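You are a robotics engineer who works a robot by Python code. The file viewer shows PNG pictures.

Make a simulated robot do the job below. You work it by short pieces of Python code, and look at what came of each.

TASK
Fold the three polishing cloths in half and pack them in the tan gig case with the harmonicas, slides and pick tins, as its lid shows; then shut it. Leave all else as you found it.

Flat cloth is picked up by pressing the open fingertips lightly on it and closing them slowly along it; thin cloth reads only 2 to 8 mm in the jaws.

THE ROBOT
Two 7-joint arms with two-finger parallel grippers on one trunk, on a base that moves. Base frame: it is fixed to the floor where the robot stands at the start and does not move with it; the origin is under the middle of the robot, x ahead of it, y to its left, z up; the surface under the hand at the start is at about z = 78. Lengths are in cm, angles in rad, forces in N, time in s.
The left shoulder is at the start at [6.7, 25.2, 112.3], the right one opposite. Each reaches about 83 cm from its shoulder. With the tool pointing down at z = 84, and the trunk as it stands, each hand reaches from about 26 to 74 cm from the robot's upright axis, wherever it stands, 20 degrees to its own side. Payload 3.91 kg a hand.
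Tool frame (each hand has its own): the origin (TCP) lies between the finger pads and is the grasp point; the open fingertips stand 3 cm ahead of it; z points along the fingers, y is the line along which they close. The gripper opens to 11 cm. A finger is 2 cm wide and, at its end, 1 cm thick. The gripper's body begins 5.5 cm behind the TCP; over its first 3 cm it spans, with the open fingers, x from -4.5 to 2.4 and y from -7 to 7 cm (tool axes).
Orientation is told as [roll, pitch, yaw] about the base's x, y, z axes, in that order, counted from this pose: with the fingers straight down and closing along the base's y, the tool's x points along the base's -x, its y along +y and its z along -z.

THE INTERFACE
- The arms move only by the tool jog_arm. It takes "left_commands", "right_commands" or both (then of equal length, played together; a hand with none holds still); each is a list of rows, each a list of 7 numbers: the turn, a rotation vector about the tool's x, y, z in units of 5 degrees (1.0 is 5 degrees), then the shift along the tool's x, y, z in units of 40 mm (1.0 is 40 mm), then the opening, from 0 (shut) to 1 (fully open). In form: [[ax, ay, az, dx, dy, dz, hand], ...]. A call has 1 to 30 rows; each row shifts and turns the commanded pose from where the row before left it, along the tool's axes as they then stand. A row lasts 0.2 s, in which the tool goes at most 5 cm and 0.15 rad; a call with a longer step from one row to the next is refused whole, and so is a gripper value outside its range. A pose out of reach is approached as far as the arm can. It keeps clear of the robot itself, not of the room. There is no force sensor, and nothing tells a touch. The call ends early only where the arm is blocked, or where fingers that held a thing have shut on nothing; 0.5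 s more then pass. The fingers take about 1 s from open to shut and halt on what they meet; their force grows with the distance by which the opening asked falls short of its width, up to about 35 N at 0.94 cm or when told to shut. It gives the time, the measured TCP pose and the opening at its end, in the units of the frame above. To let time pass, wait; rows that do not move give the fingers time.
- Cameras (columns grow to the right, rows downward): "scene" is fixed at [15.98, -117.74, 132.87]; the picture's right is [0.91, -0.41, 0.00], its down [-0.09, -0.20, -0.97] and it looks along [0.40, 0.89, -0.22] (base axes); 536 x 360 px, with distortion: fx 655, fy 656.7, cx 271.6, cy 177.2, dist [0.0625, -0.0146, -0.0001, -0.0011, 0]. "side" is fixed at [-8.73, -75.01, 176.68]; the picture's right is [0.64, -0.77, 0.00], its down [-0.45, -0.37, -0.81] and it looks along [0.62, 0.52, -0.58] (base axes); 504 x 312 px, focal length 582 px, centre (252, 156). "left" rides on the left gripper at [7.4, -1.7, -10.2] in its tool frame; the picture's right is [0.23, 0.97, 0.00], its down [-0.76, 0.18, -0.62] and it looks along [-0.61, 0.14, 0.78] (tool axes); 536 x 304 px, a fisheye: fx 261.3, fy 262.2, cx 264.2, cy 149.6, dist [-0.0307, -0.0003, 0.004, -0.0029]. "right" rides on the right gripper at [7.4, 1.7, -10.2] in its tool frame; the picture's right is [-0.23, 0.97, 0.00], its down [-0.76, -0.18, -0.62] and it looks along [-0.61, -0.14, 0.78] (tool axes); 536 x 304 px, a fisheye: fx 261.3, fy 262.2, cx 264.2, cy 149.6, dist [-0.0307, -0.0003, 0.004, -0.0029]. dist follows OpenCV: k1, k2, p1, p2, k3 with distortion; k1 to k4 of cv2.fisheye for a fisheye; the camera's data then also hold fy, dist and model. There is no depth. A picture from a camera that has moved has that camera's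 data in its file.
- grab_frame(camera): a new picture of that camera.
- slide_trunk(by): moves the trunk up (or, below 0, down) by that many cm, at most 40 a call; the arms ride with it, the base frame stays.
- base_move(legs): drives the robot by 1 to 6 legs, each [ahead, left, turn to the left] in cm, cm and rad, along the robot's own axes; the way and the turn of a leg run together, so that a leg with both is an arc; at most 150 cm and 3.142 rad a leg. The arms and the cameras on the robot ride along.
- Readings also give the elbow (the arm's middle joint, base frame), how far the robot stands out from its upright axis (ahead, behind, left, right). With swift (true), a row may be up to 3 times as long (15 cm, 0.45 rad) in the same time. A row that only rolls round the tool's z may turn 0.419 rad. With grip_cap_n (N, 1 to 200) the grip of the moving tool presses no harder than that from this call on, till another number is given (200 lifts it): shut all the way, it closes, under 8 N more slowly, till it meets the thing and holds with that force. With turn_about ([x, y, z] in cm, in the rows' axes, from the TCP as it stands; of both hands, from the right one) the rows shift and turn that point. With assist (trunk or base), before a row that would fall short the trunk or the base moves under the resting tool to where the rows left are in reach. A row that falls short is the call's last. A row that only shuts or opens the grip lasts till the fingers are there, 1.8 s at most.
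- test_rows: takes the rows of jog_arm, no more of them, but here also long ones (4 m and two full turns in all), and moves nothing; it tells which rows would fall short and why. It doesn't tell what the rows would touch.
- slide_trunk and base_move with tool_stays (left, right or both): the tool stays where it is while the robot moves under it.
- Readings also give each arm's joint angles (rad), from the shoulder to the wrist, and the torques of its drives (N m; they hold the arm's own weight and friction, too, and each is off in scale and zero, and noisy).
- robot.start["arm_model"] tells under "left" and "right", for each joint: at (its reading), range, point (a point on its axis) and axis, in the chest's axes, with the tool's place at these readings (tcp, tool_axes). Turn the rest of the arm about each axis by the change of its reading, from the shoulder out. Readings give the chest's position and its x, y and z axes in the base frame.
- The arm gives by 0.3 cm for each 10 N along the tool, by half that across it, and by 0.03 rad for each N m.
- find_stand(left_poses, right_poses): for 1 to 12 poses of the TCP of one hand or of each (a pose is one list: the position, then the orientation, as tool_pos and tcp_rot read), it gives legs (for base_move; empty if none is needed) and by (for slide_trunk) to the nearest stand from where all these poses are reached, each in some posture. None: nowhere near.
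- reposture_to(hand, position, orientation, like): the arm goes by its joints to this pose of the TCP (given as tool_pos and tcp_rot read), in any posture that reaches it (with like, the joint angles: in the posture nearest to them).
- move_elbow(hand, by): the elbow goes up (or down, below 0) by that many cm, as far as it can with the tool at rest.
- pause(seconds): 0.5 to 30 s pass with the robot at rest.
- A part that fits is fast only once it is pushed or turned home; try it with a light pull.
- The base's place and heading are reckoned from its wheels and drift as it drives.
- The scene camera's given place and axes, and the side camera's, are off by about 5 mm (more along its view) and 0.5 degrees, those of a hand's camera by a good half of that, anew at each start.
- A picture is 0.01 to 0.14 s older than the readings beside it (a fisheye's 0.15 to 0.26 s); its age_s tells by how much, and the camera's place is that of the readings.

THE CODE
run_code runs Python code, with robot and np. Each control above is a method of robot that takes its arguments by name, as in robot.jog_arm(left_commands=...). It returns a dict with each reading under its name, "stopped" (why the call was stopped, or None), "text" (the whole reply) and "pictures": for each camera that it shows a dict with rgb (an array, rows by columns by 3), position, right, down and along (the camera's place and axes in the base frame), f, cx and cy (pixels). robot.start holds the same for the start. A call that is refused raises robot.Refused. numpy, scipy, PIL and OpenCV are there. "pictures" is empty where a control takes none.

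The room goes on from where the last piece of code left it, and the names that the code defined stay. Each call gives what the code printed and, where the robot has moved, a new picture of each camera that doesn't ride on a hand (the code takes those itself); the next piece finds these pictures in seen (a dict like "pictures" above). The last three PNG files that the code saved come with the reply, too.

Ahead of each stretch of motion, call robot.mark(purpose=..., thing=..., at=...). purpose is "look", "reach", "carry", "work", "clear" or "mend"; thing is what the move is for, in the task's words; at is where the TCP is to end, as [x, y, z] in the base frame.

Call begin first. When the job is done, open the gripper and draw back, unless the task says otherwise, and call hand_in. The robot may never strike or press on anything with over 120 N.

Request:
begin()

```text
The code runs in /workdir/runs/start0.
clock: 0.0
left_tool_pos: [29.01, 7.73, 115.37]
left_tcp_rot: [-0.009, -0.004, 0.004]
left_gripper_width: 11.0
left_joint angles: [2.793, 0.506, -1.524, 2.15, 2.323, -1.543, 1.655]
left_joint torques: [10.61, 0.96, 5.31, -4.37, -0.02, 0.11, 0.07]
left_elbow: [29.19, 38.71, 132.91]
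right_tool_pos: [38.42, -20.3, 108.57]
right_tcp_rot: [0.002, -0.005, -0.001]
right_gripper_width: 11.0
right_joint angles: [2.508, 0.88, -1.573, 2.162, -1.143, 1.689, -1.831]
right_joint torques: [13.18, -2.96, 5.71, -1.76, 0.07, 0.05, -0.08]
right_elbow: [27.8, -48.91, 122.61]
trunk travel left (down, up): [-38.7, 12.7]
robot x, y, heading: [0.13, -0.07, -0.002]
stands out: [43.0, 30.0, 44.0, 55.0]
chest position: [4.89, 0.01, 113.28]
chest axes: [[0.8834, 0.0, -0.4686], [0.0, 1.0, 0.0], [0.4686, 0.0, 0.8834]]
at 0 s; pictures: scene, side
```

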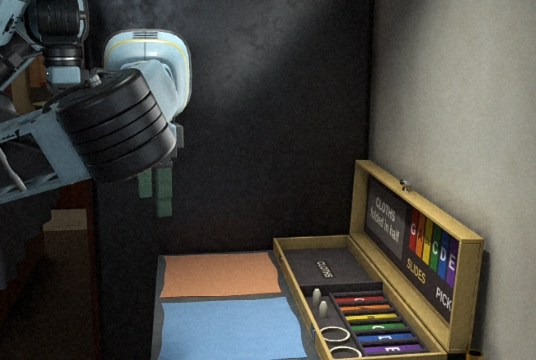

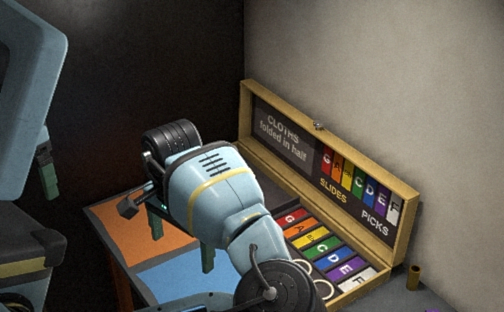

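```python
from PIL import Image
import cv2, json
def save(p,name,s=2):
    im=Image.fromarray(p['rgb']); im=im.resize((int(im.width*s),int(im.height*s)),Image.LANCZOS); im.save(name)
P={}
for c in ['scene','side','left','right']:
    r=robot.grab_frame(camera=c); P[c]=r['pictures'][c]
    print(c,{k:v for k,v in P[c].items() if k!='rgb'})
save(P['left'],'l.png',2.5);save(P['right'],'r.png',2.5);save(P['scene'],'s.png',2.5)
print(robot.start.keys()); print(robot.start['arm_model'])
```

```text
scene {'position': array([  15.98, -117.74,  132.87]), 'right': array([ 0.9112, -0.4119,  0.    ]), 'down': array([-0.0916, -0.2027, -0.975 ]), 'along': array([ 0.4016,  0.8884, -0.2224]), 'f': 655.0, 'cx': 271.6, 'cy': 177.2, 'fy': 656.7, 'dist': array([ 0.0625, -0.0146, -0.0001, -0.0011,  0.    ]), 'model': 'radial', 'age_s': 0.128}
side {'position': array([ -8.73, -75.01, 176.68]), 'right': array([ 0.6412, -0.7674,  0.    ]), 'down': array([-0.4468, -0.3733, -0.813 ]), 'along': array([ 0.6239,  0.5213, -0.5822]), 'f': 582.2, 'cx': 252.0, 'cy': 156.0, 'age_s': 0.126}
left {'position': array([ 21.63,   6.13, 125.59]), 'right': array([-0.2302,  0.9731, -0.0087]), 'down': array([0.7587, 0.1851, 0.6246]), 'along': array([ 0.6094,  0.1372, -0.7809]), 'f': 261.3, 'cx': 264.2, 'cy': 149.6, 'fy': 262.2, 'dist': array([-0.0307, -0.0003,  0.004 , -0.0029]), 'model': 'fisheye', 'age_s': 0.231}
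right {'position': array([ 30.96, -18.58, 118.73]), 'right': array([0.2286, 0.9735, 0.0039]), 'down': array([ 0.7581, -0.1805,  0.6267]), 'along': array([ 0.6108, -0.1403, -0.7793]), 'f': 261.3, 'cx': 264.2, 'cy': 149.6, 'fy': 262.2, 'dist': array([-0.0307, -0.0003,  0.004 , -0.0029]), 'model': 'fisheye', 'age_s': 0.234}
dict_keys(['stopped', 'text', 'clock', 'left_tool_pos', 'left_tcp_rot', 'left_gripper_width', 'left_joint angles', 'left_joint torques', 'left_elbow', 'right_tool_pos', 'right_tcp_rot', 'right_gripper_width', 'right_joint angles', 'right_joint torques', 'right_elbow', 'trunk travel left (down, up)', 'robot x, y, heading', 'stands out', 'chest position', 'chest axes', 'pictures', 'arm_model'])
{'left': {'at': [2.79253, 0.50684, -1.5235, 2.15025, 2.32356, -1.54287, 1.65475], 'range': [[-1.15192, 2.96706], [-0.40143, 2.56563], [-2.56563, 2.56563], [0.03491, 2.51327], [-2.86234, 2.86234], [-2.00713, 2.00713], [-3.00197, 3.00197]], 'point': [[2.0, 18.2, 0.0], [2.0, 25.2, 0.0], [4.99, 30.05, 8.2], [12.32, 38.74, 28.75], [12.66, 28.72, 31.05], [11.36, 7.91, 29.9], [13.96, 7.86, 25.05]], 'axis': [[0.0, -1.0, 0.0], [-0.9397, 0.0, 0.3421], [-0.2991, -0.4855, -0.8215], [0.9465, -0.0413, -0.3202], [0.0621, 0.9965, 0.0551], [-0.8782, 0.0808, -0.4714], [-0.4723, 0.0086, 0.8814]], 'slides': [False, False, False, False, False, False, False], 'tcp': [20.33, 7.74, 13.15], 'tool_axes': [[-0.8815, -0.003, -0.4723], [0.0014, 1.0, -0.0091], [0.4723, -0.0086, -0.8814]]}, 'right': {'at': [2.50804, 0.87982, -1.57184, 2.16246, -1.14319, 1.69035, -1.8312], 'range': [[-1.15192, 2.96706], [-0.40143, 2.56563], [-2.56563, 2.56563], [0.03491, 2.51327], [-2.86234, 2.86234], [-2.00713, 2.00713], [-3.00197, 3.00197]], 'point': [[2.0, -18.2, 0.0], [2.0, -25.2, 0.0], [5.77, -32.89, 5.13], [15.93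, -48.93, 18.96], [19.29, -40.36, 23.52], [22.82, -20.33, 28.29], [25.42, -20.32, 23.45]], 'axis': [[0.0, -1.0, 0.0], [0.806, 0.0, -0.592], [0.3773, -0.7706, 0.5136], [-0.8055, 0.0007, 0.5926], [0.1689, 0.9588, 0.2285], [-0.8509, 0.2588, -0.4571], [0.4738, 0.0021, -0.8807]], 'slides': [False, False, False, False, False, False, False], 'tcp': [31.82, -20.29, 11.56], 'tool_axes': [[-0.8807, 0.0015, -0.4737], [0.0003, 1.0, 0.0026], [0.4738, 0.0021, -0.8807]]}}
at 0 s; pictures: l.png, r.png, s.png
```

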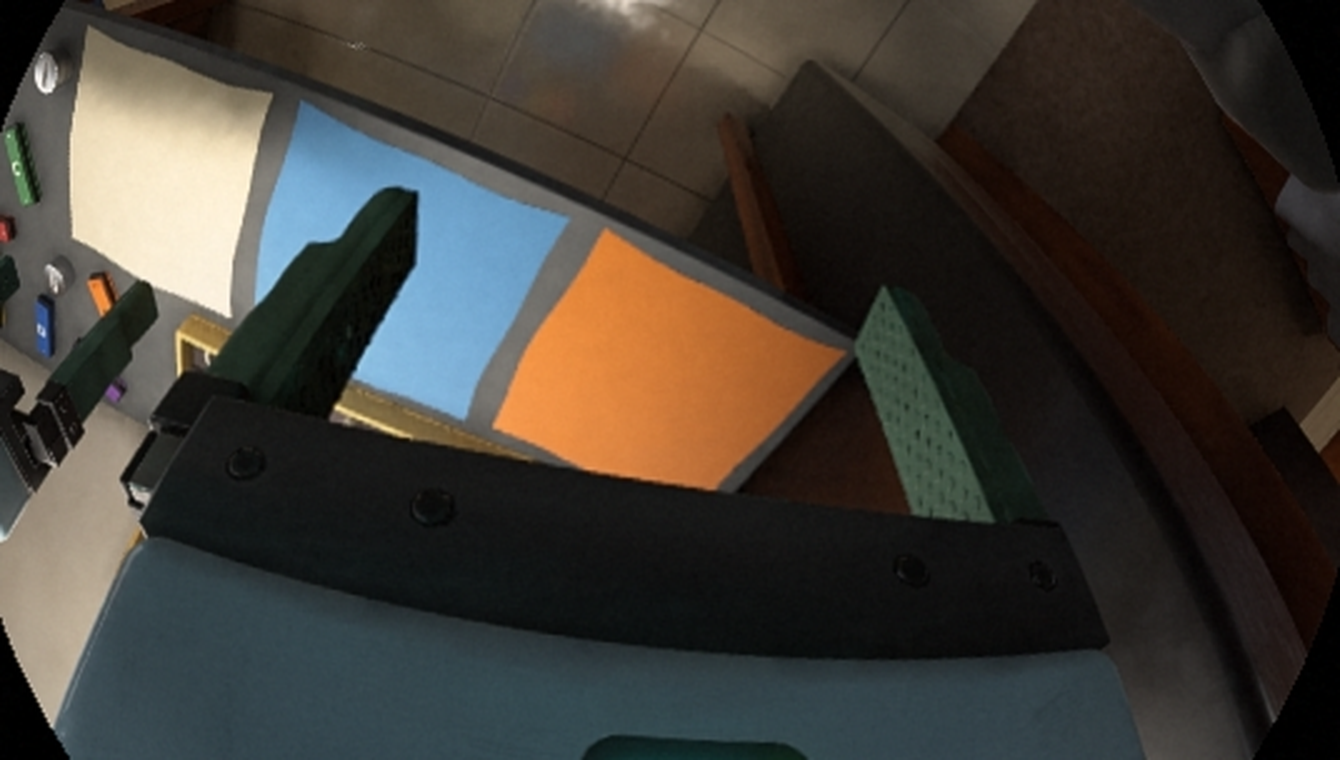

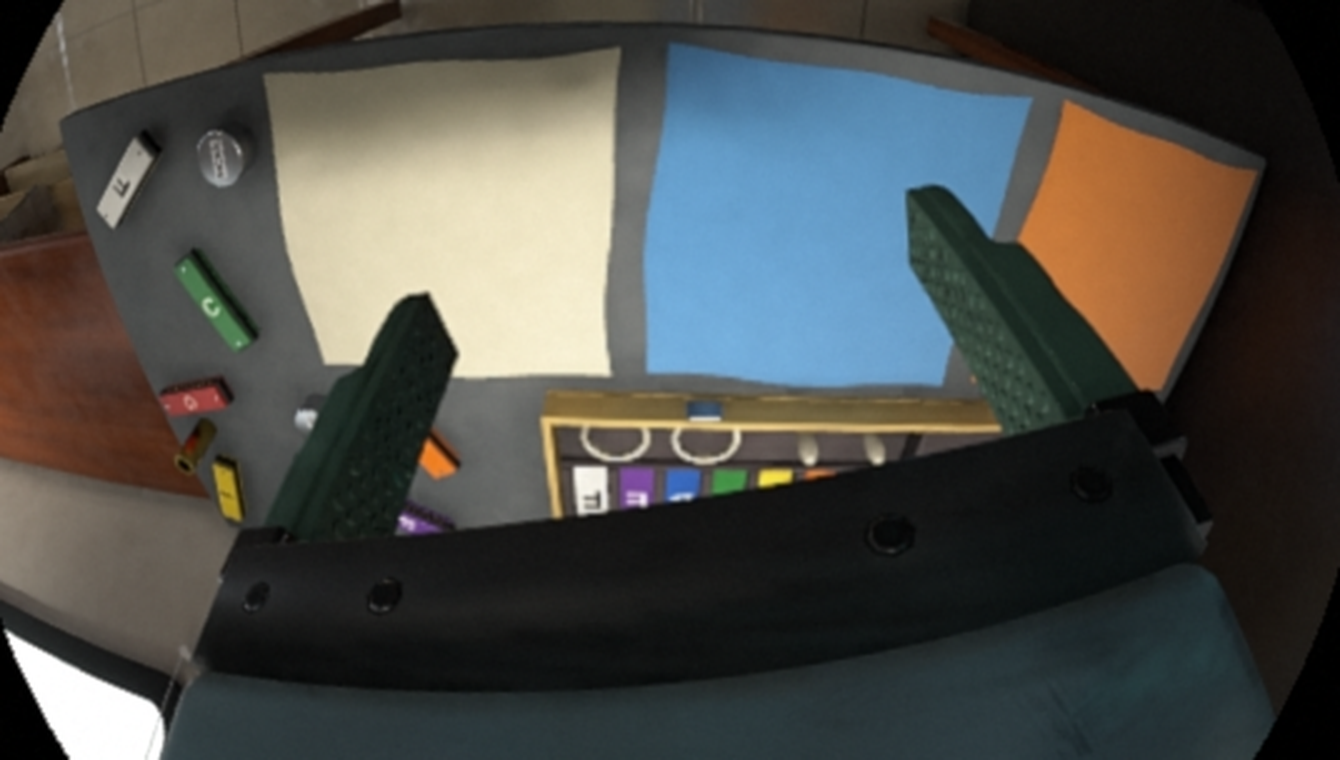

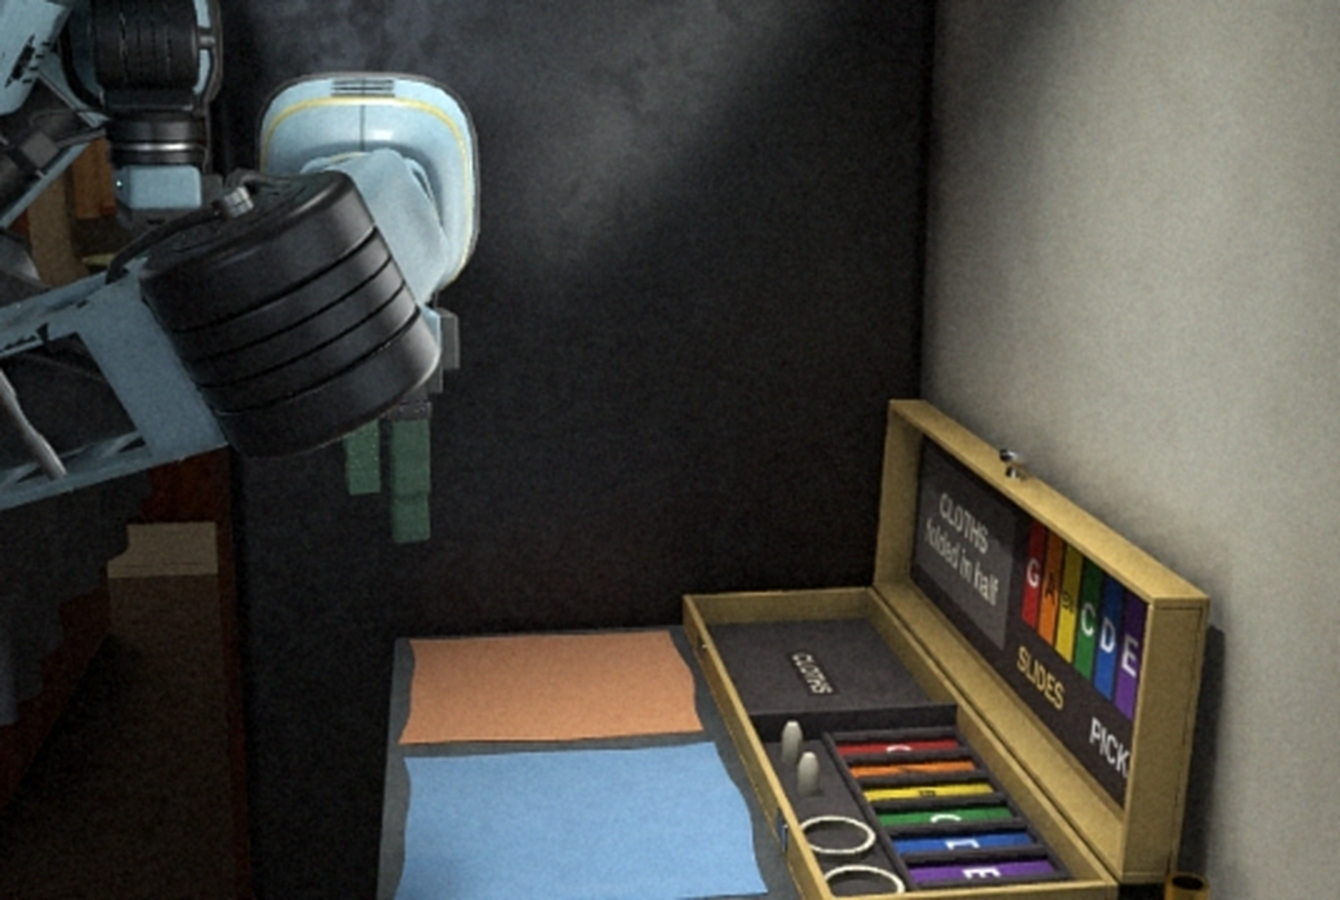

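```python
from scipy.spatial.transform import Rotation as Rot
def proj(p,X):
    X=np.asarray(X,float); sh=X.shape[:-1]; X=X.reshape(-1,3)-p['position']
    x=X@p['right'];y=X@p['down'];z=X@p['along']
    fx=p['f'];fy=p.get('fy',fx);m=p.get('model')
    if m=='fisheye':
        r=np.hypot(x,y)+1e-12;th=np.arctan2(r,z);k=p['dist']
        td=th*(1+k[0]*th**2+k[1]*th**4+k[2]*th**6+k[3]*th**8)
        u=x/r*td;v=y/r*td
        u=np.where(th>1.45,1e3,u)
    else:
        u=x/z;v=y/z
        if m=='radial':
            k1,k2,p1,p2,k3=p['dist'];r2=u*u+v*v;d=1+k1*r2+k2*r2**2+k3*r2**3
            u,v=u*d+2*p1*u*v+p2*(r2+2*u*u),v*d+p1*(r2+2*v*v)+2*p2*u*v
        u=np.where(z<=0,1e3,u)
    return np.stack([u*fx+p['cx'],v*fy+p['cy']],-1).reshape(*sh,2)
def ray(p,u,v):
    fx=p['f'];fy=p.get('fy',fx);m=p.get('model')
    a=(u-p['cx'])/fx;b=(v-p['cy'])/fy
    if m=='fisheye':
        td=np.hypot(a,b)+1e-12;k=p['dist'];th=td
        for i in range(30): th=td/(1+k[0]*th**2+k[1]*th**4+k[2]*th**6+k[3]*th**8)
        d=np.array([a/td*np.sin(th),b/td*np.sin(th),np.cos(th)])
    else:
        if m=='radial':
            a,b=cv2.undistortPoints(np.array([[[a,b]]],float),np.eye(3),np.array(p['dist']))[0,0]
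        d=np.array([a,b,1.]);d/=np.linalg.norm(d)
    return d[0]*p['right']+d[1]*p['down']+d[2]*p['along']
def hit(p,u,v,z,s=1):
    if s!=1: u=(u+.5)/s-.5;v=(v+.5)/s-.5
    d=ray(p,u,v);t=(z-p['position'][2])/d[2];return np.round(p['position']+t*d,2)
def tri(obs):
    A=np.zeros((3,3));b=np.zeros(3);L=[]
    for o in obs:
        p,u,v=o[:3];s=o[3] if len(o)>3 else 1
        d=ray(p,(u+.5)/s-.5,(v+.5)/s-.5);M=np.eye(3)-np.outer(d,d);A+=M;b+=M@p['position'];L.append((M,p['position']))
    X=np.linalg.solve(A,b);return np.round(X,2),[round(float(np.linalg.norm(M@(X-c))),2) for M,c in L]
def grab(c,n=4):
    ps=[robot.grab_frame(camera=c)['pictures'][c] for i in range(n)]
    p=dict(ps[-1]);p['rgb']=np.mean([q['rgb'] for q in ps],0).round().astype(np.uint8);return p
def ortho(p,z,xr,yr,name=None,res=12,grid=5,gam=0.8):
    # picture: up=+x, left=+y
    xs=np.arange(xr[1],xr[0],-1/res);ys=np.arange(yr[1],yr[0],-1/res)
    X,Y=np.meshgrid(xs,ys,indexing='ij');uv=proj(p,np.stack([X,Y,np.full_like(X,z)],-1)).astype(np.float32)
    im=cv2.remap(p['rgb'],uv[...,0],uv[...,1],cv2.INTER_CUBIC)
    im=(255*(im/255.)**gam).astype(np.uint8)
    if grid:
        ov=im.copy()
        for x in np.arange(np.ceil(xr[0]/grid)*grid,xr[1],grid):
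            r=int(round((xr[1]-x)*res));cv2.line(ov,(0,r),(im.shape[1],r),(0,255,255),1);cv2.putText(im,'%g'%x,(2,r-2),0,.45,(255,255,0),1);cv2.putText(ov,'%g'%x,(2,r-2),0,.45,(255,255,0),1)
        for y in np.arange(np.ceil(yr[0]/grid)*grid,yr[1],grid):
            c=int(round((yr[1]-y)*res));cv2.line(ov,(c,0),(c,im.shape[0]),(0,255,255),1);cv2.putText(im,'%g'%y,(c+2,12),0,.45,(255,255,0),1);cv2.putText(ov,'%g'%y,(c+2,12),0,.45,(255,255,0),1)
        im=cv2.addWeighted(im,.7,ov,.3,0)
    if name: Image.fromarray(im).save(name)
    return im
def crop(p,box,s,name,gam=0.8):
    im=Image.fromarray((255*(p['rgb']/255.)**gam).astype(np.uint8)).crop(box);im.resize((int(im.width*s),int(im.height*s)),Image.LANCZOS).save(name)
P0={c:grab(c,6) for c in ['scene','side','left','right']}
ortho(P0['right'],78,(15,85),(-85,35),'o1.png',res=11)
crop(P0['side'],(220,60,504,312),4.5,'a.png')
crop(P0['scene'],(250,140,536,360),4.5,'b.png')
```

```text
at 0 s; pictures: o1.png, a.png, b.png
```

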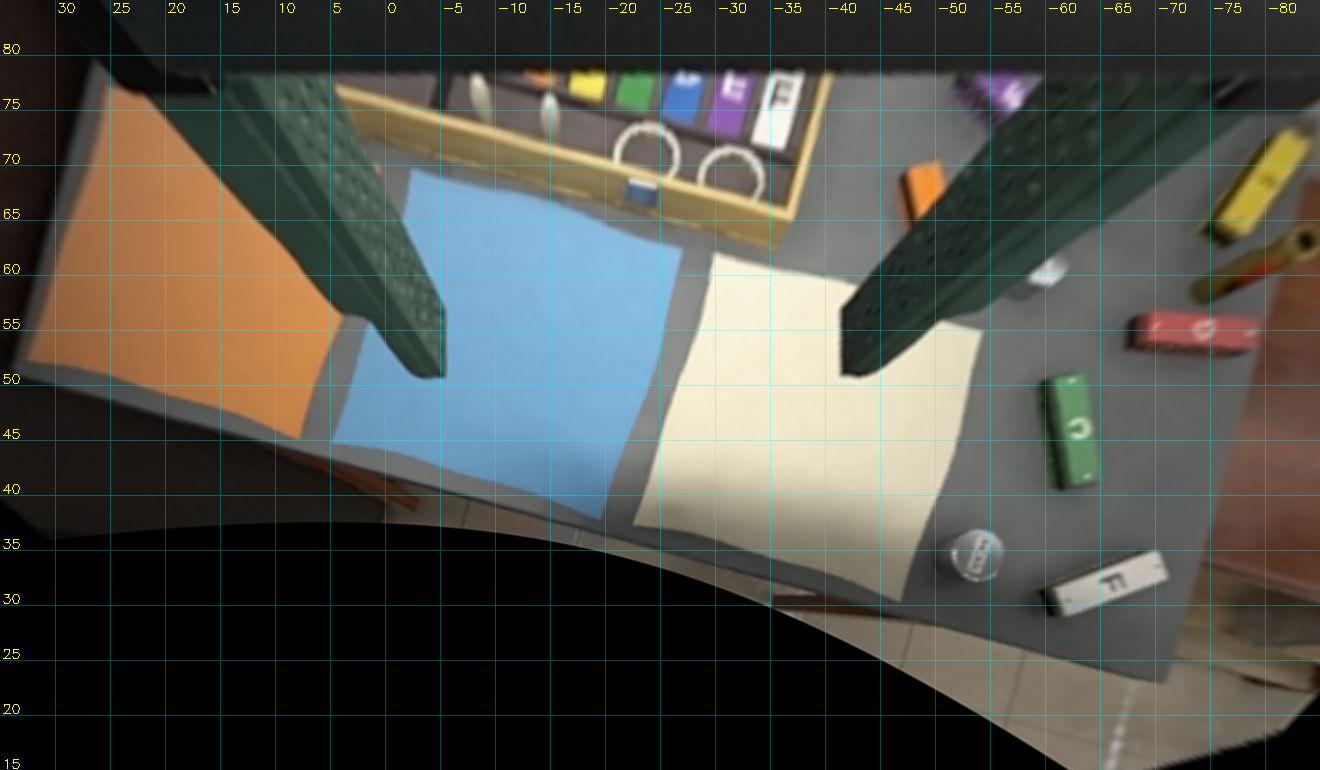

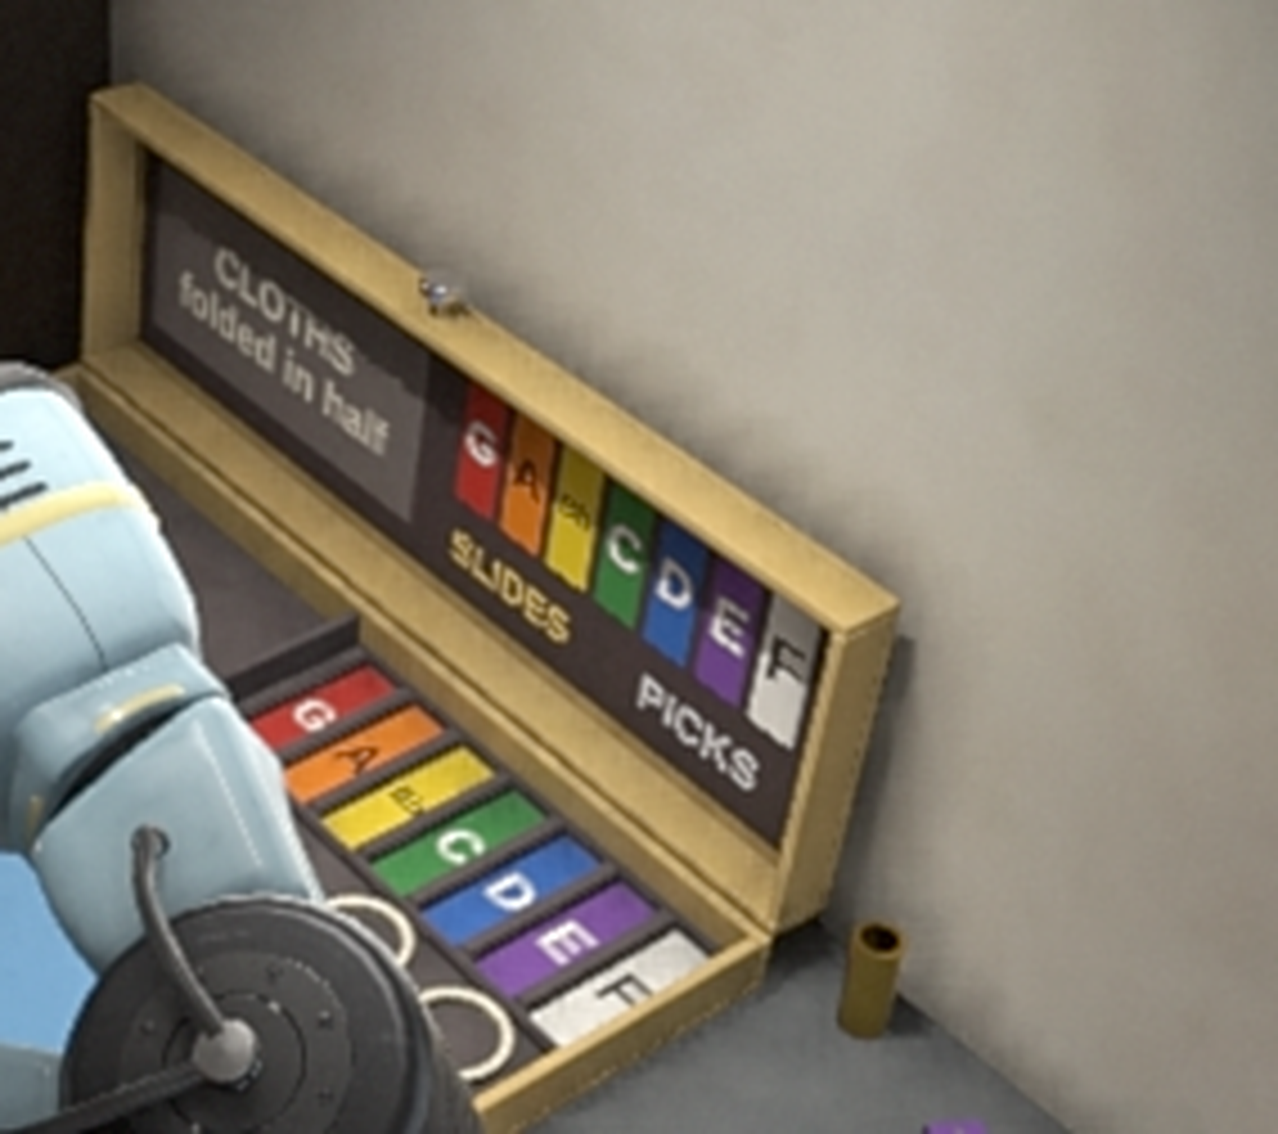

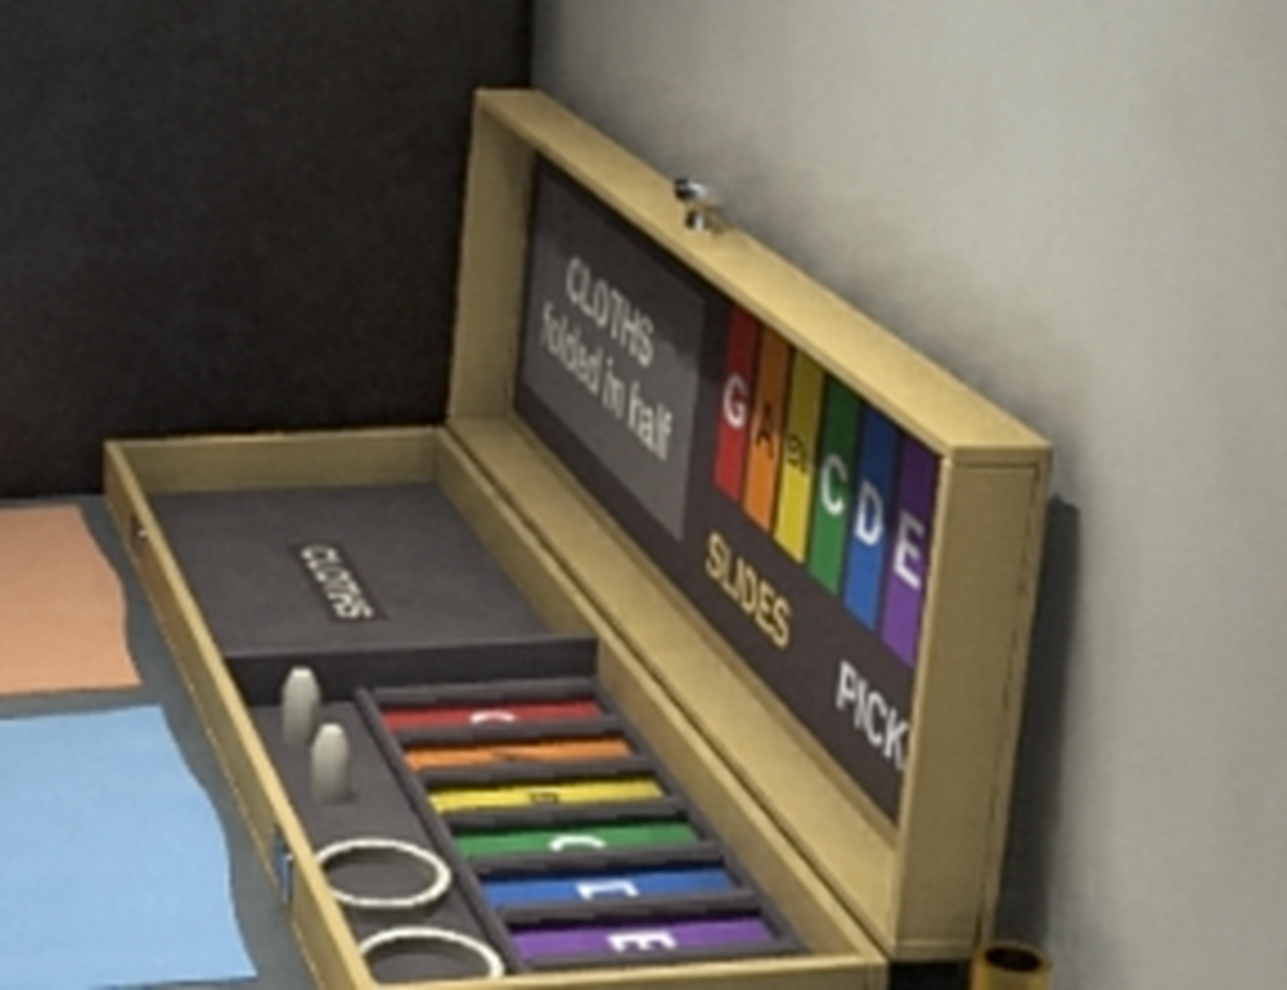

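```python
def cp(p,box,s,u,v): return (p,(u+.5)/s-.5+box[0],(v+.5)/s-.5+box[1])
A=lambda u,v:cp(P0['side'],(220,60),4.5,u,v)
B=lambda u,v:cp(P0['scene'],(250,140),4.5,u,v)
print('lid top left front',tri([A(91,96),B(477,92)]))
print('lid top left back',tri([A(138,84),B(538,91)]))
print('lid top right front',tri([A(838,630),B(952,447)]))
print('lid top right back',tri([A(899,602),B(1050,445)]))
print('hinge right',tri([A(772,935),B(886,958)]))
print('hinge left',tri([A(80,366),B(446,427)]))
print('knob',tri([A(437,292),B(692,188)]))
print('slide top',tri([A(880,938),B(1012,962)]))
print('platform back right',tri([A(358,618),B(596,638)]))
print('ring1',tri([A(360,932),B(382,873)]))
R=lambda u,v:(P0['right'],u,v,2.5)
L=lambda u,v:(P0['left'],u,v,2.5)
S=lambda u,v:(P0['scene'],u,v,2.5)
print('orange near left',tri([R(1257,171),L(846,352),S(411,641)]))
print('orange near right',tri([R(1064,100),L(605,228),S(399,744)]))
print('blue near left',tri([R(1032,98),L(570,218),S(404,758)]))
print('blue far left',tri([R(942,386),L(466,420),S(714,742)]))
print('blue far right',tri([R(647,372),S(767,892)]))
print('blue near right',tri([R(669,43),L(300,101)]))
print('cream near left',tri([R(621,47),L(272,94)]))
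print('cream near right',tri([R(265,74),L(88,26)]))
print('cream far left',tri([R(611,376),L(231,317)]))
print('cream far right',tri([R(325,364),L(72,238)]))
print('orange far right',tri([L(495,428),S(703,732)]))
print('case front right top',tri([R(541,417),L(177,331)]))
print('peg1 top',tri([R(876,455),B(301,672)]), 'peg2 top',tri([R(809,455),B(331,727)]))
ortho(P0['left'],78,(15,95),(-85,40),'o1.png',res=10)
ortho(P0['side'],79,(40,105),(-65,40),'o2.png',res=12)
ortho(P0['scene'],79,(40,105),(-65,40),'o3.png',res=12)
```

```text
lid top left front (array([ 99.91,  19.25, 100.21]), [1.01, 1.01])
lid top left back (array([103.05,  18.07, 100.19]), [1.06, 1.06])
lid top right front (array([ 82.71, -40.48, 100.21]), [0.75, 0.75])
lid top right back (array([ 86.02, -41.74, 100.31]), [0.61, 0.61])
hinge right (array([ 81.18, -40.68,  81.57]), [0.56, 0.56])
hinge left (array([98.23, 18.98, 81.2 ]), [1.11, 1.11])
knob (array([ 92.13, -11.72, 102.25]), [0.89, 0.89])
slide top (array([ 82.52, -45.48,  83.48]), [0.53, 0.53])
platform back right (array([89.11, -9.98, 80.86]), [0.92, 0.92])
ring1 (array([ 70.24, -23.7 ,  79.29]), [0.64, 0.64])
orange near left (array([52.82, 30.96, 78.52]), [1.17, 0.98, 1.7])
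orange near right (array([45.59,  6.86, 78.65]), [0.87, 0.73, 1.38])
blue near left (array([45.27,  3.98, 78.67]), [0.88, 0.72, 1.34])
blue far left (array([69.94, -3.15, 78.26]), [0.82, 0.83, 0.99])
blue far right (array([ 63.04, -27.04,  78.05]), [0.57, 0.57])
blue near right (array([ 37.4 , -19.51,  80.01]), [0.06, 0.06])
cream near left (array([ 36.97, -22.28,  80.01]), [0.06, 0.06])
cream near right (array([ 30.36, -45.18,  80.22]), [0.12, 0.12])
cream far left (array([ 60.4 , -29.32,  79.99]), [0.13, 0.13])
cream far right (array([ 53.14, -51.52,  81.06]), [0.02, 0.02])
orange far right (array([70.61, -0.6 , 78.  ]), [0.68, 0.68])
case front right top (array([ 60.67, -34.62,  83.23]), [0.03, 0.03])
peg1 top (array([74.38, -9.22, 81.29]), [0.79, 0.79]) peg2 top (array([ 72.62, -15.19,  81.39]), [0.78, 0.78])
at 0 s; pictures: o1.png, o2.png, o3.png
```

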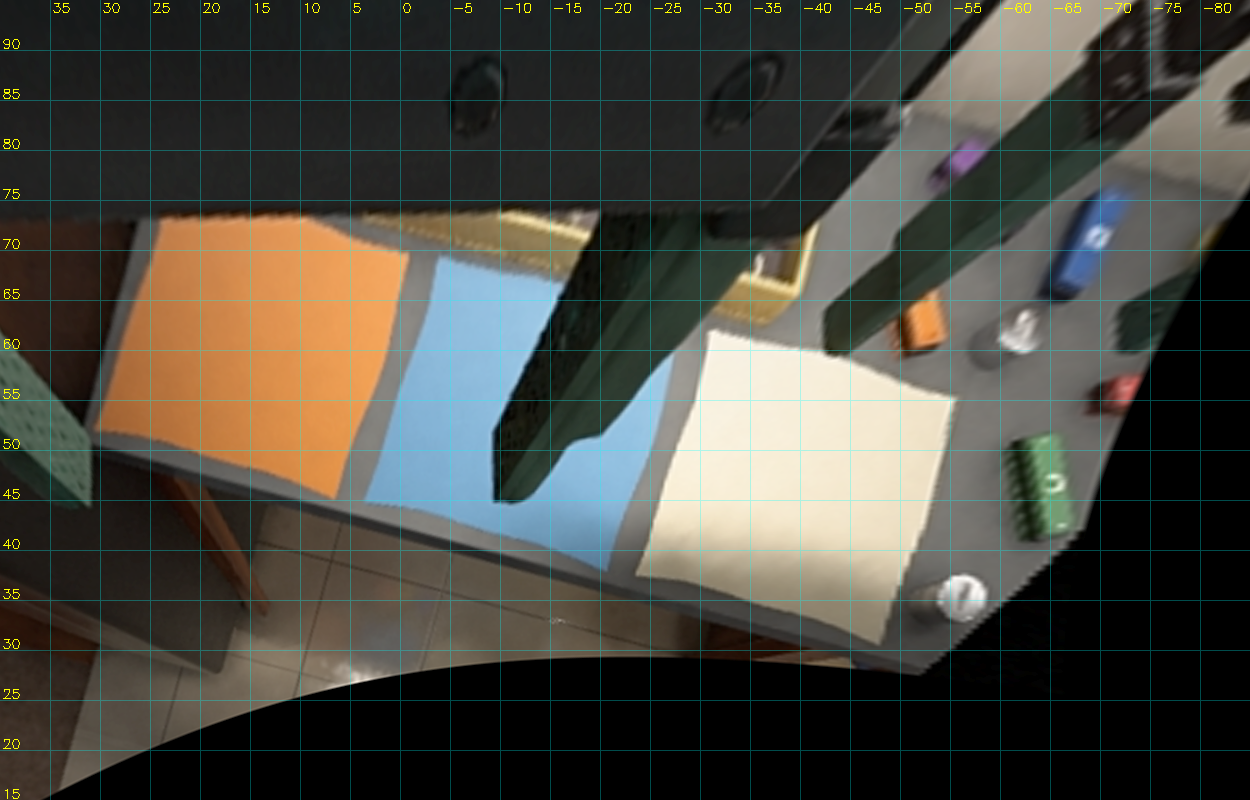

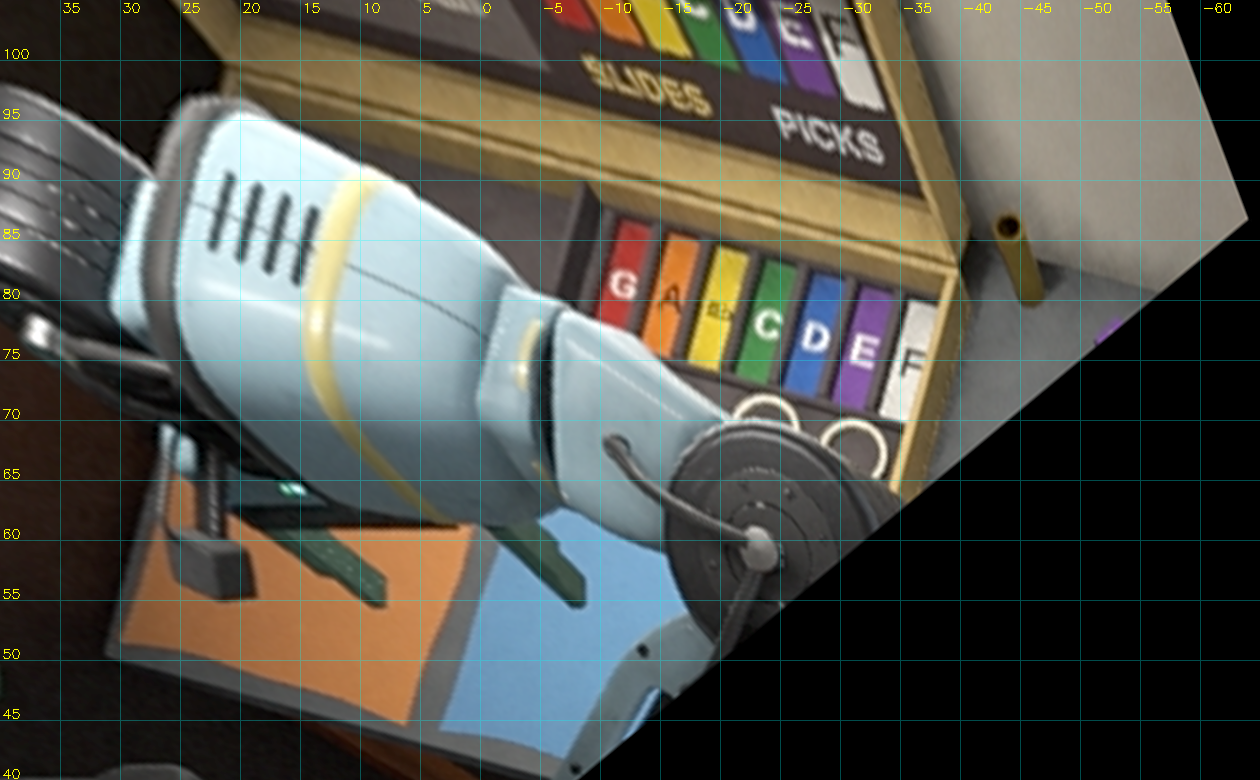

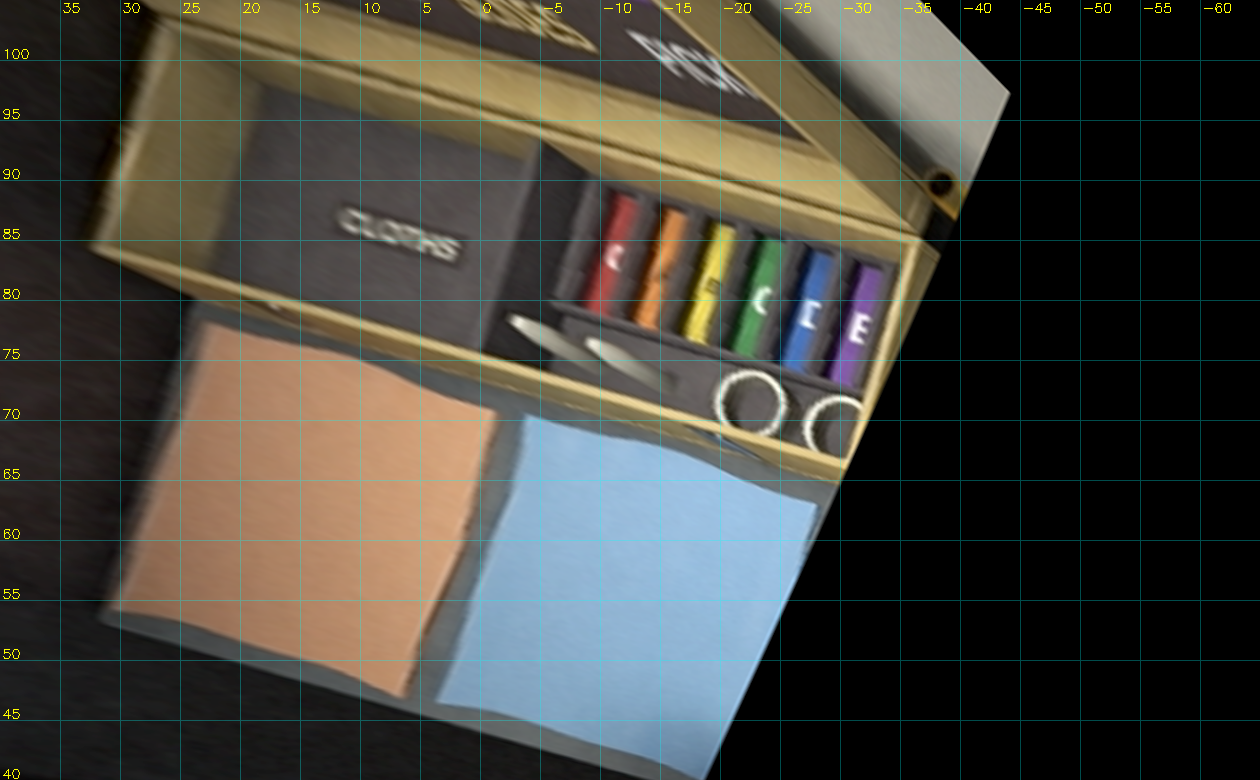

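```python
TH=np.radians(-15.5)
U=np.array([np.cos(TH),np.sin(TH),0]);V=np.array([-np.sin(TH),np.cos(TH),0]);Z=np.array([0,0,1.])
def toT(X): X=np.asarray(X,float);return np.round(np.stack([X@U,X@V,X@Z],-1),2)
def frT(X): X=np.asarray(X,float);return X[...,:1]*U+X[...,1:2]*V+X[...,2:3]*Z
for n,(u,v) in dict(a=(810,62),b=(690,240),c=(945,137),d=(728,115),e=(770,110),f=(1035,0),g=(1280,410)).items(): print(n,toT(hit(P0['left'],u,v,0,2.5)))
for n,(u,v) in dict(legL=(932,24),legR=(397,8),wall=(968,20)).items(): print(n,toT(hit(P0['right'],u,v,0,2.5)))
print('corner wall',toT(tri([A(110,40),B(530,50)])[0]))
for n,(u,v) in dict(tl=(1265,160),tr=(62,122),trb=(210,497)).items(): print(n,toT(hit(P0['right'],u,v,78,2.5)))
print('wall corner by side', [toT(P0['side']['position']+t*ray(*A(110,40))) for t in (140,150,160,170)])
print('wall corner by scene', [toT(P0['scene']['position']+t*ray(*B(530,50))) for t in (160,170,180,190)])
print('wall end by scene', [toT(P0['scene']['position']+t*ray(P0['scene'],240/2.5,600/2.5)) for t in (150,160,170,180,190)])
crop(P0['left'],(0,0,536,304),2.5,'a.png',gam=.5)
crop(P0['scene'],(0,0,536,360),2.5,'b.png',gam=.5)
crop(P0['side'],(0,0,504,312),2.5,'c.png',gam=.5)
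```

```text
a [26.5  47.12  0.  ]
b [72.45 46.76  0.  ]
c [23.02 80.41  0.  ]
d [44.45 39.26  0.  ]
e [39.22 45.82  0.  ]
f [-14.63  78.63   0.  ]
g [  1.55 286.38   0.  ]
legL [44.97 41.63  0.  ]
legR [ 45.93 -57.28   0.  ]
wall [42.55 49.04  0.  ]
corner wall [ 94.93  48.51 101.72]
tl [40.32 46.15 78.  ]
tr [ 41.22 -61.63  78.  ]
trb [ 88.54 -62.26  78.  ]
wall corner by side [array([ 80.9 ,  29.05, 113.  ]), array([ 85.85,  36.45, 108.45]), array([ 90.8 ,  43.86, 103.9 ]), array([95.75, 51.26, 99.35])]
wall corner by scene [array([ 93.58,  41.07, 103.9 ]), array([ 96.5 ,  50.46, 102.09]), array([ 99.42,  59.86, 100.28]), array([102.34,  69.25,  98.47])]
wall end by scene [array([29.97, 32.75, 87.39]), array([28.84, 42.21, 84.35]), array([27.72, 51.67, 81.32]), array([26.59, 61.13, 78.29]), array([25.47, 70.6 , 75.26])]
at 0 s; pictures: a.png, b.png, c.png
```

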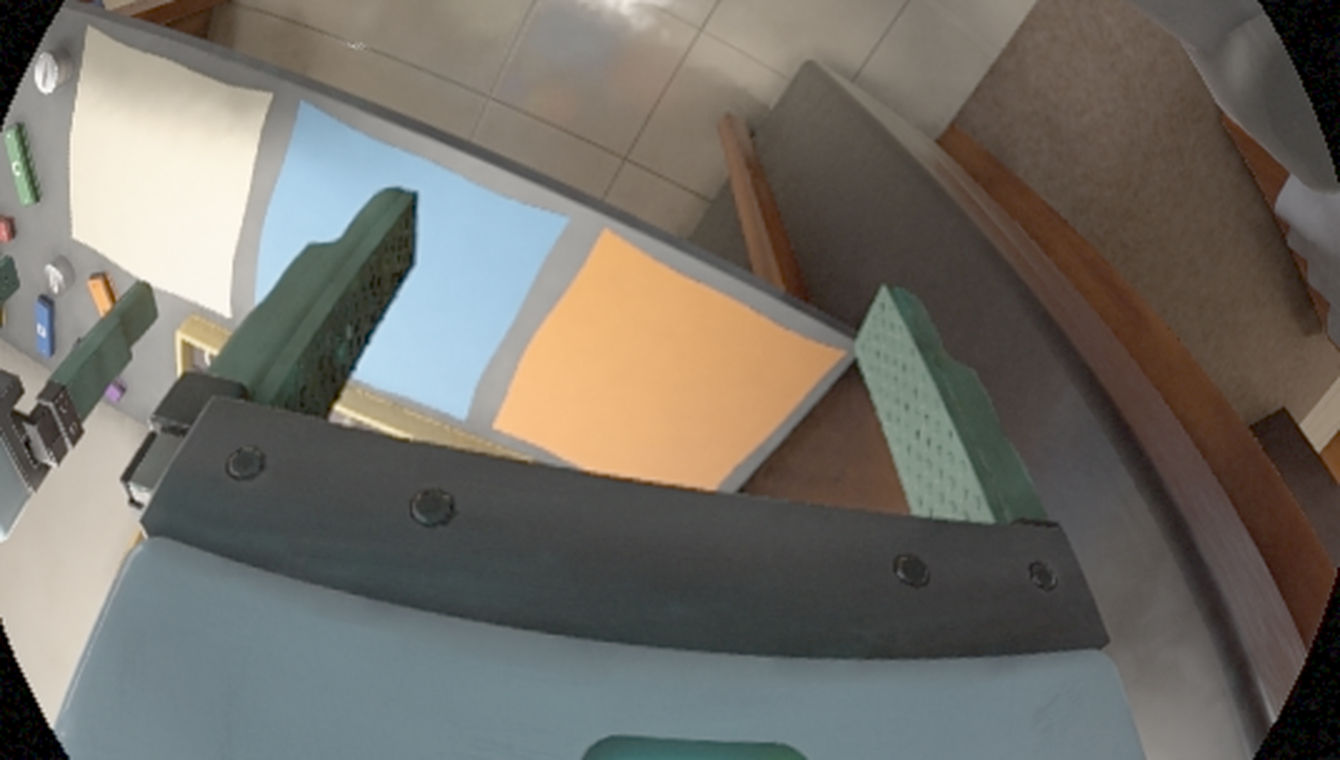

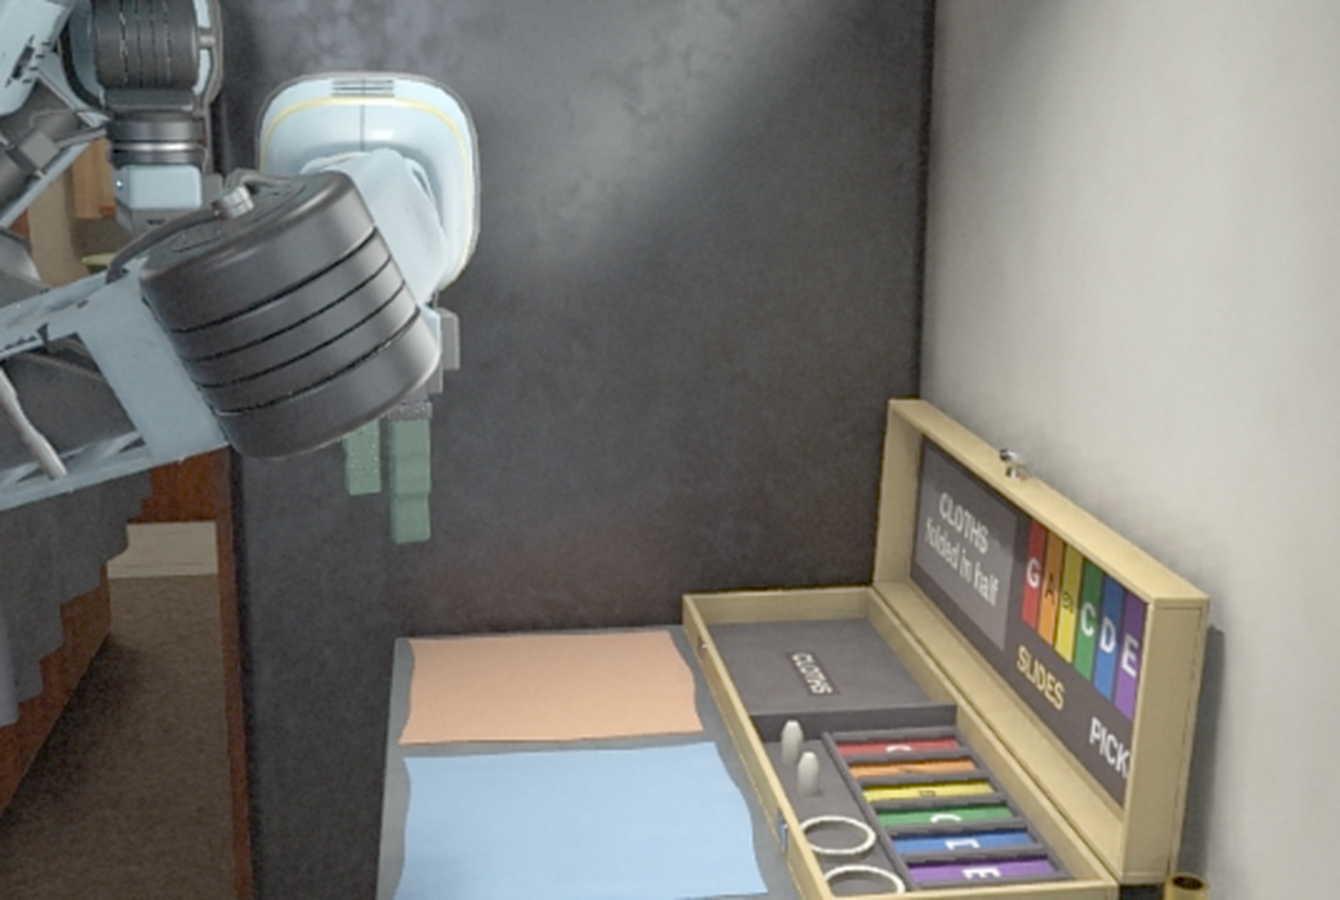

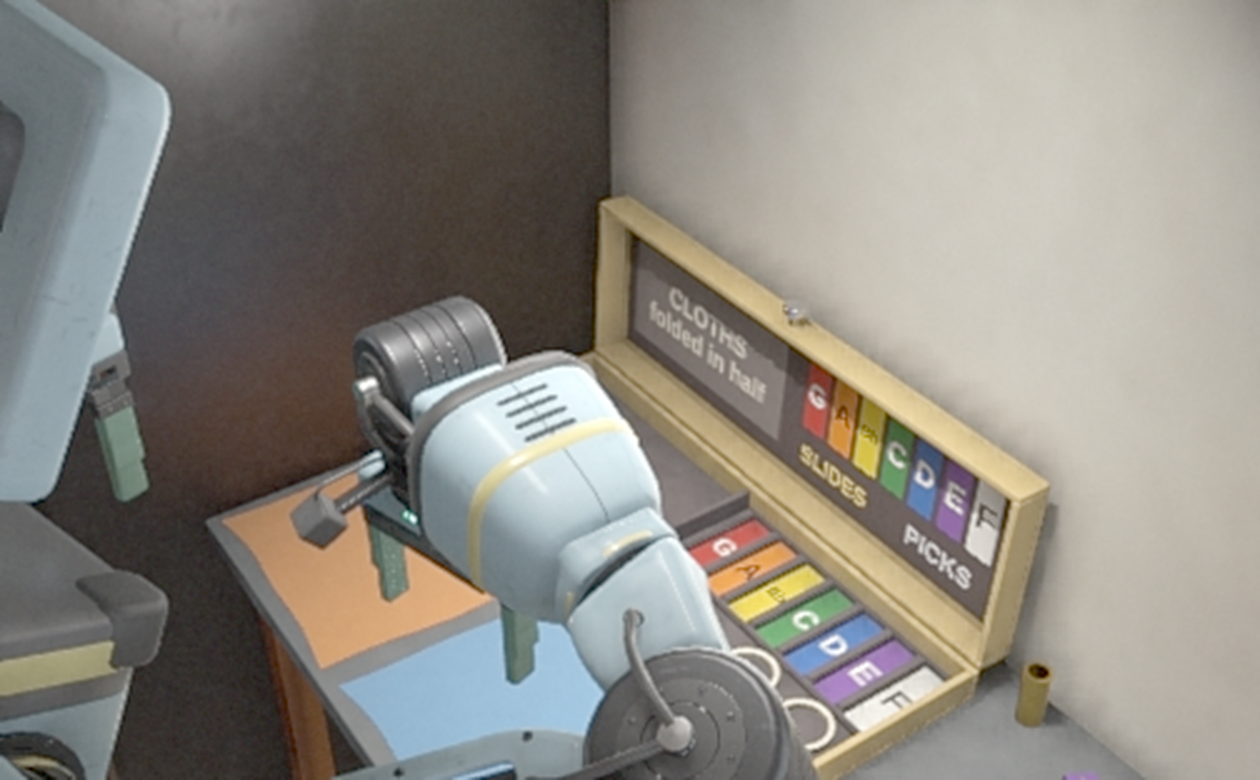

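```python
AM=robot.start['arm_model']
R0=np.diag([-1.,1,-1])
def rpy2R(r): return Rot.from_euler('xyz',r).as_matrix()@R0
def R2rpy(R): return Rot.from_matrix(R@R0.T).as_euler('xyz')
ST=dict(robot.start)
def chest(st=None):
    st=st or ST
    return np.array(st['chest position']),np.array(st['chest axes']).T
def fk(h,q,ch=None):
    m=AM[h];cp_,cR=ch or chest();R=np.eye(3);t=np.zeros(3);pts=[];axs=[]
    for i in range(7):
        a=np.array(m['axis'][i]);a=a/np.linalg.norm(a);p=np.array(m['point'][i])
        pts.append(R@p+t);axs.append(R@a)
        Ri=Rot.from_rotvec(a*(q[i]-m['at'][i])).as_matrix()
        t=t+R@(p-Ri@p);R=R@Ri
    tcp=R@np.array(m['tcp'])+t;TR=R@np.array(m['tool_axes']).T
    return cR@tcp+cp_,cR@TR,np.array(pts)@cR.T+cp_,np.array(axs)@cR.T
for h in ['left','right']:
    p,R,pts,axs=fk(h,ST[h+'_joint angles']);print(p,R2rpy(R),'\n',pts.round(1))
r=robot.test_rows(left_commands=[[0,0,0,-5,0,4,1]]);print(r)
r=robot.test_rows(right_commands=[[0,0,0,-12,0,6,1]]);print(r)
yaw=TH
print(robot.find_stand(right_poses=[[*frT([82,10,81]),0,-0.2,yaw],[*frT([89,-22,82]),0,-0.4,yaw],[*frT([84,-56,80]),0,0,yaw],[*frT([47,-55,80]),0,0,yaw]]))
```

```text
[ 29.02139872   7.73846926 115.36500907] [-0.00785713 -0.0049553   0.00311863] 
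 [[  6.7  18.2 112.3]
 [  6.7  25.2 112.3]
 [ 13.1  30.1 118.2]
 [ 29.2  38.7 132.9]
 [ 30.6  28.7 134.8]
 [ 28.9   7.9 134.4]
 [ 29.    7.8 128.9]]
[ 38.43071849 -20.27346626 108.55450216] [ 0.0030965  -0.00504487 -0.00257164] 
 [[  6.7 -18.2 112.3]
 [  6.7 -25.2 112.3]
 [ 12.4 -32.9 115.1]
 [ 27.8 -48.9 122.6]
 [ 33.  -40.4 125. ]
 [ 38.3 -20.3 127.6]
 [ 38.4 -20.3 122.1]]
{'stopped': None, 'text': 'every row is in reach', 'every row is in reach': '', 'pictures': {}}
{'stopped': None, 'text': 'right hand would fall short: row 1 (row 1: the arm is stretched; short by 17.5 cm and 0.0 rad; no clear posture reaches the last pose from here; it does with the base 20.0 cm ahead and 0.0 to the left and the trunk moved by -15.0; with assist the robot looks for a place from which the rows are in reach)', 'right hand would fall short': 'row 1 (row 1: the arm is stretched; short by 17.5 cm and 0.0 rad; no clear posture reaches the last pose from here; it does with the base 20.0 cm ahead and 0.0 to the left and the trunk moved by -15.0; with assist the robot looks for a place from which the rows are in reach)', 'pictures': {}}
{'stopped': None, 'text': 'legs: [[30.0, -15.0, 0.0]]\nby: 0.0', 'legs': [[30.0, -15.0, 0.0]], 'by': 0.0, 'pictures': {}}
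at 0 s; pictures: scene, side
```

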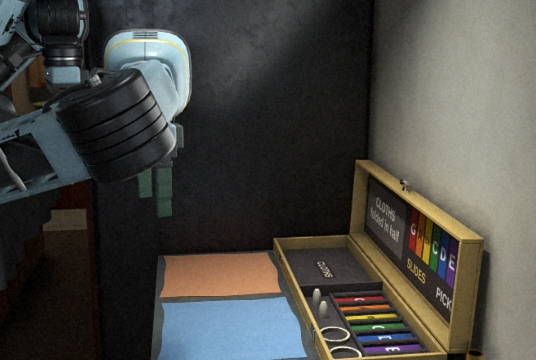

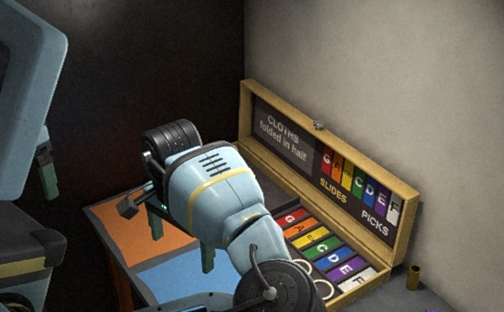

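```python
def tool(h,st=None):
    st=st or ST
    return np.array(st[h+'_tool_pos'],float),rpy2R(st[h+'_tcp_rot'])
def overlay(p,pts,box,s,name=None,gam=.6,lines=None):
    im=Image.fromarray((255*(p['rgb']/255.)**gam).astype(np.uint8)).crop(box);im=np.array(im.resize((int(im.width*s),int(im.height*s)),Image.BICUBIC))
    f=lambda X:tuple(np.round((proj(p,X)-box[:2]+.5)*s-.5).astype(int).clip(-9999,9999).tolist())
    for X in pts: cv2.drawMarker(im,f(X),(255,0,255),cv2.MARKER_CROSS,12,1)
    for ln in (lines or []):
        ln=np.asarray(ln,float)
        for a,b in zip(ln[:-1],ln[1:]):
            q=[f(a+(b-a)*t) for t in np.linspace(0,1,8)]
            for c,d in zip(q[:-1],q[1:]): cv2.line(im,c,d,(0,255,255),1,cv2.LINE_AA)
    if name: Image.fromarray(im).save(name)
    return im
def tips(h,st=None,w=None):
    st=st or ST;p,R=tool(h,st);w=st[h+'_gripper_width'] if w is None else w
    return [p+R@np.array([x,s*(w/2+t),3]) for s in(-1,1) for x in(1,-1) for t in (0,1)]
a=overlay(P0['right'],tips('right'),(140,60,400,170),5);b=overlay(P0['left'],tips('left'),(130,60,390,170),5)
Image.fromarray(np.vstack([a,b])).save('a.png')
a=overlay(P0['scene'],tips('right'),(120,150,200,230),8);b=overlay(P0['side'],tips('right'),(140,200,220,280),8)
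c=overlay(P0['side'],tips('left'),(10,140,90,220),8);d=overlay(P0['left'],tips('right'),(0,85,80,165),8)
Image.fromarray(np.vstack([np.hstack([a,b]),np.hstack([c,d])])).save('b.png')
```

```text
at 0 s; pictures: a.png, b.png
```

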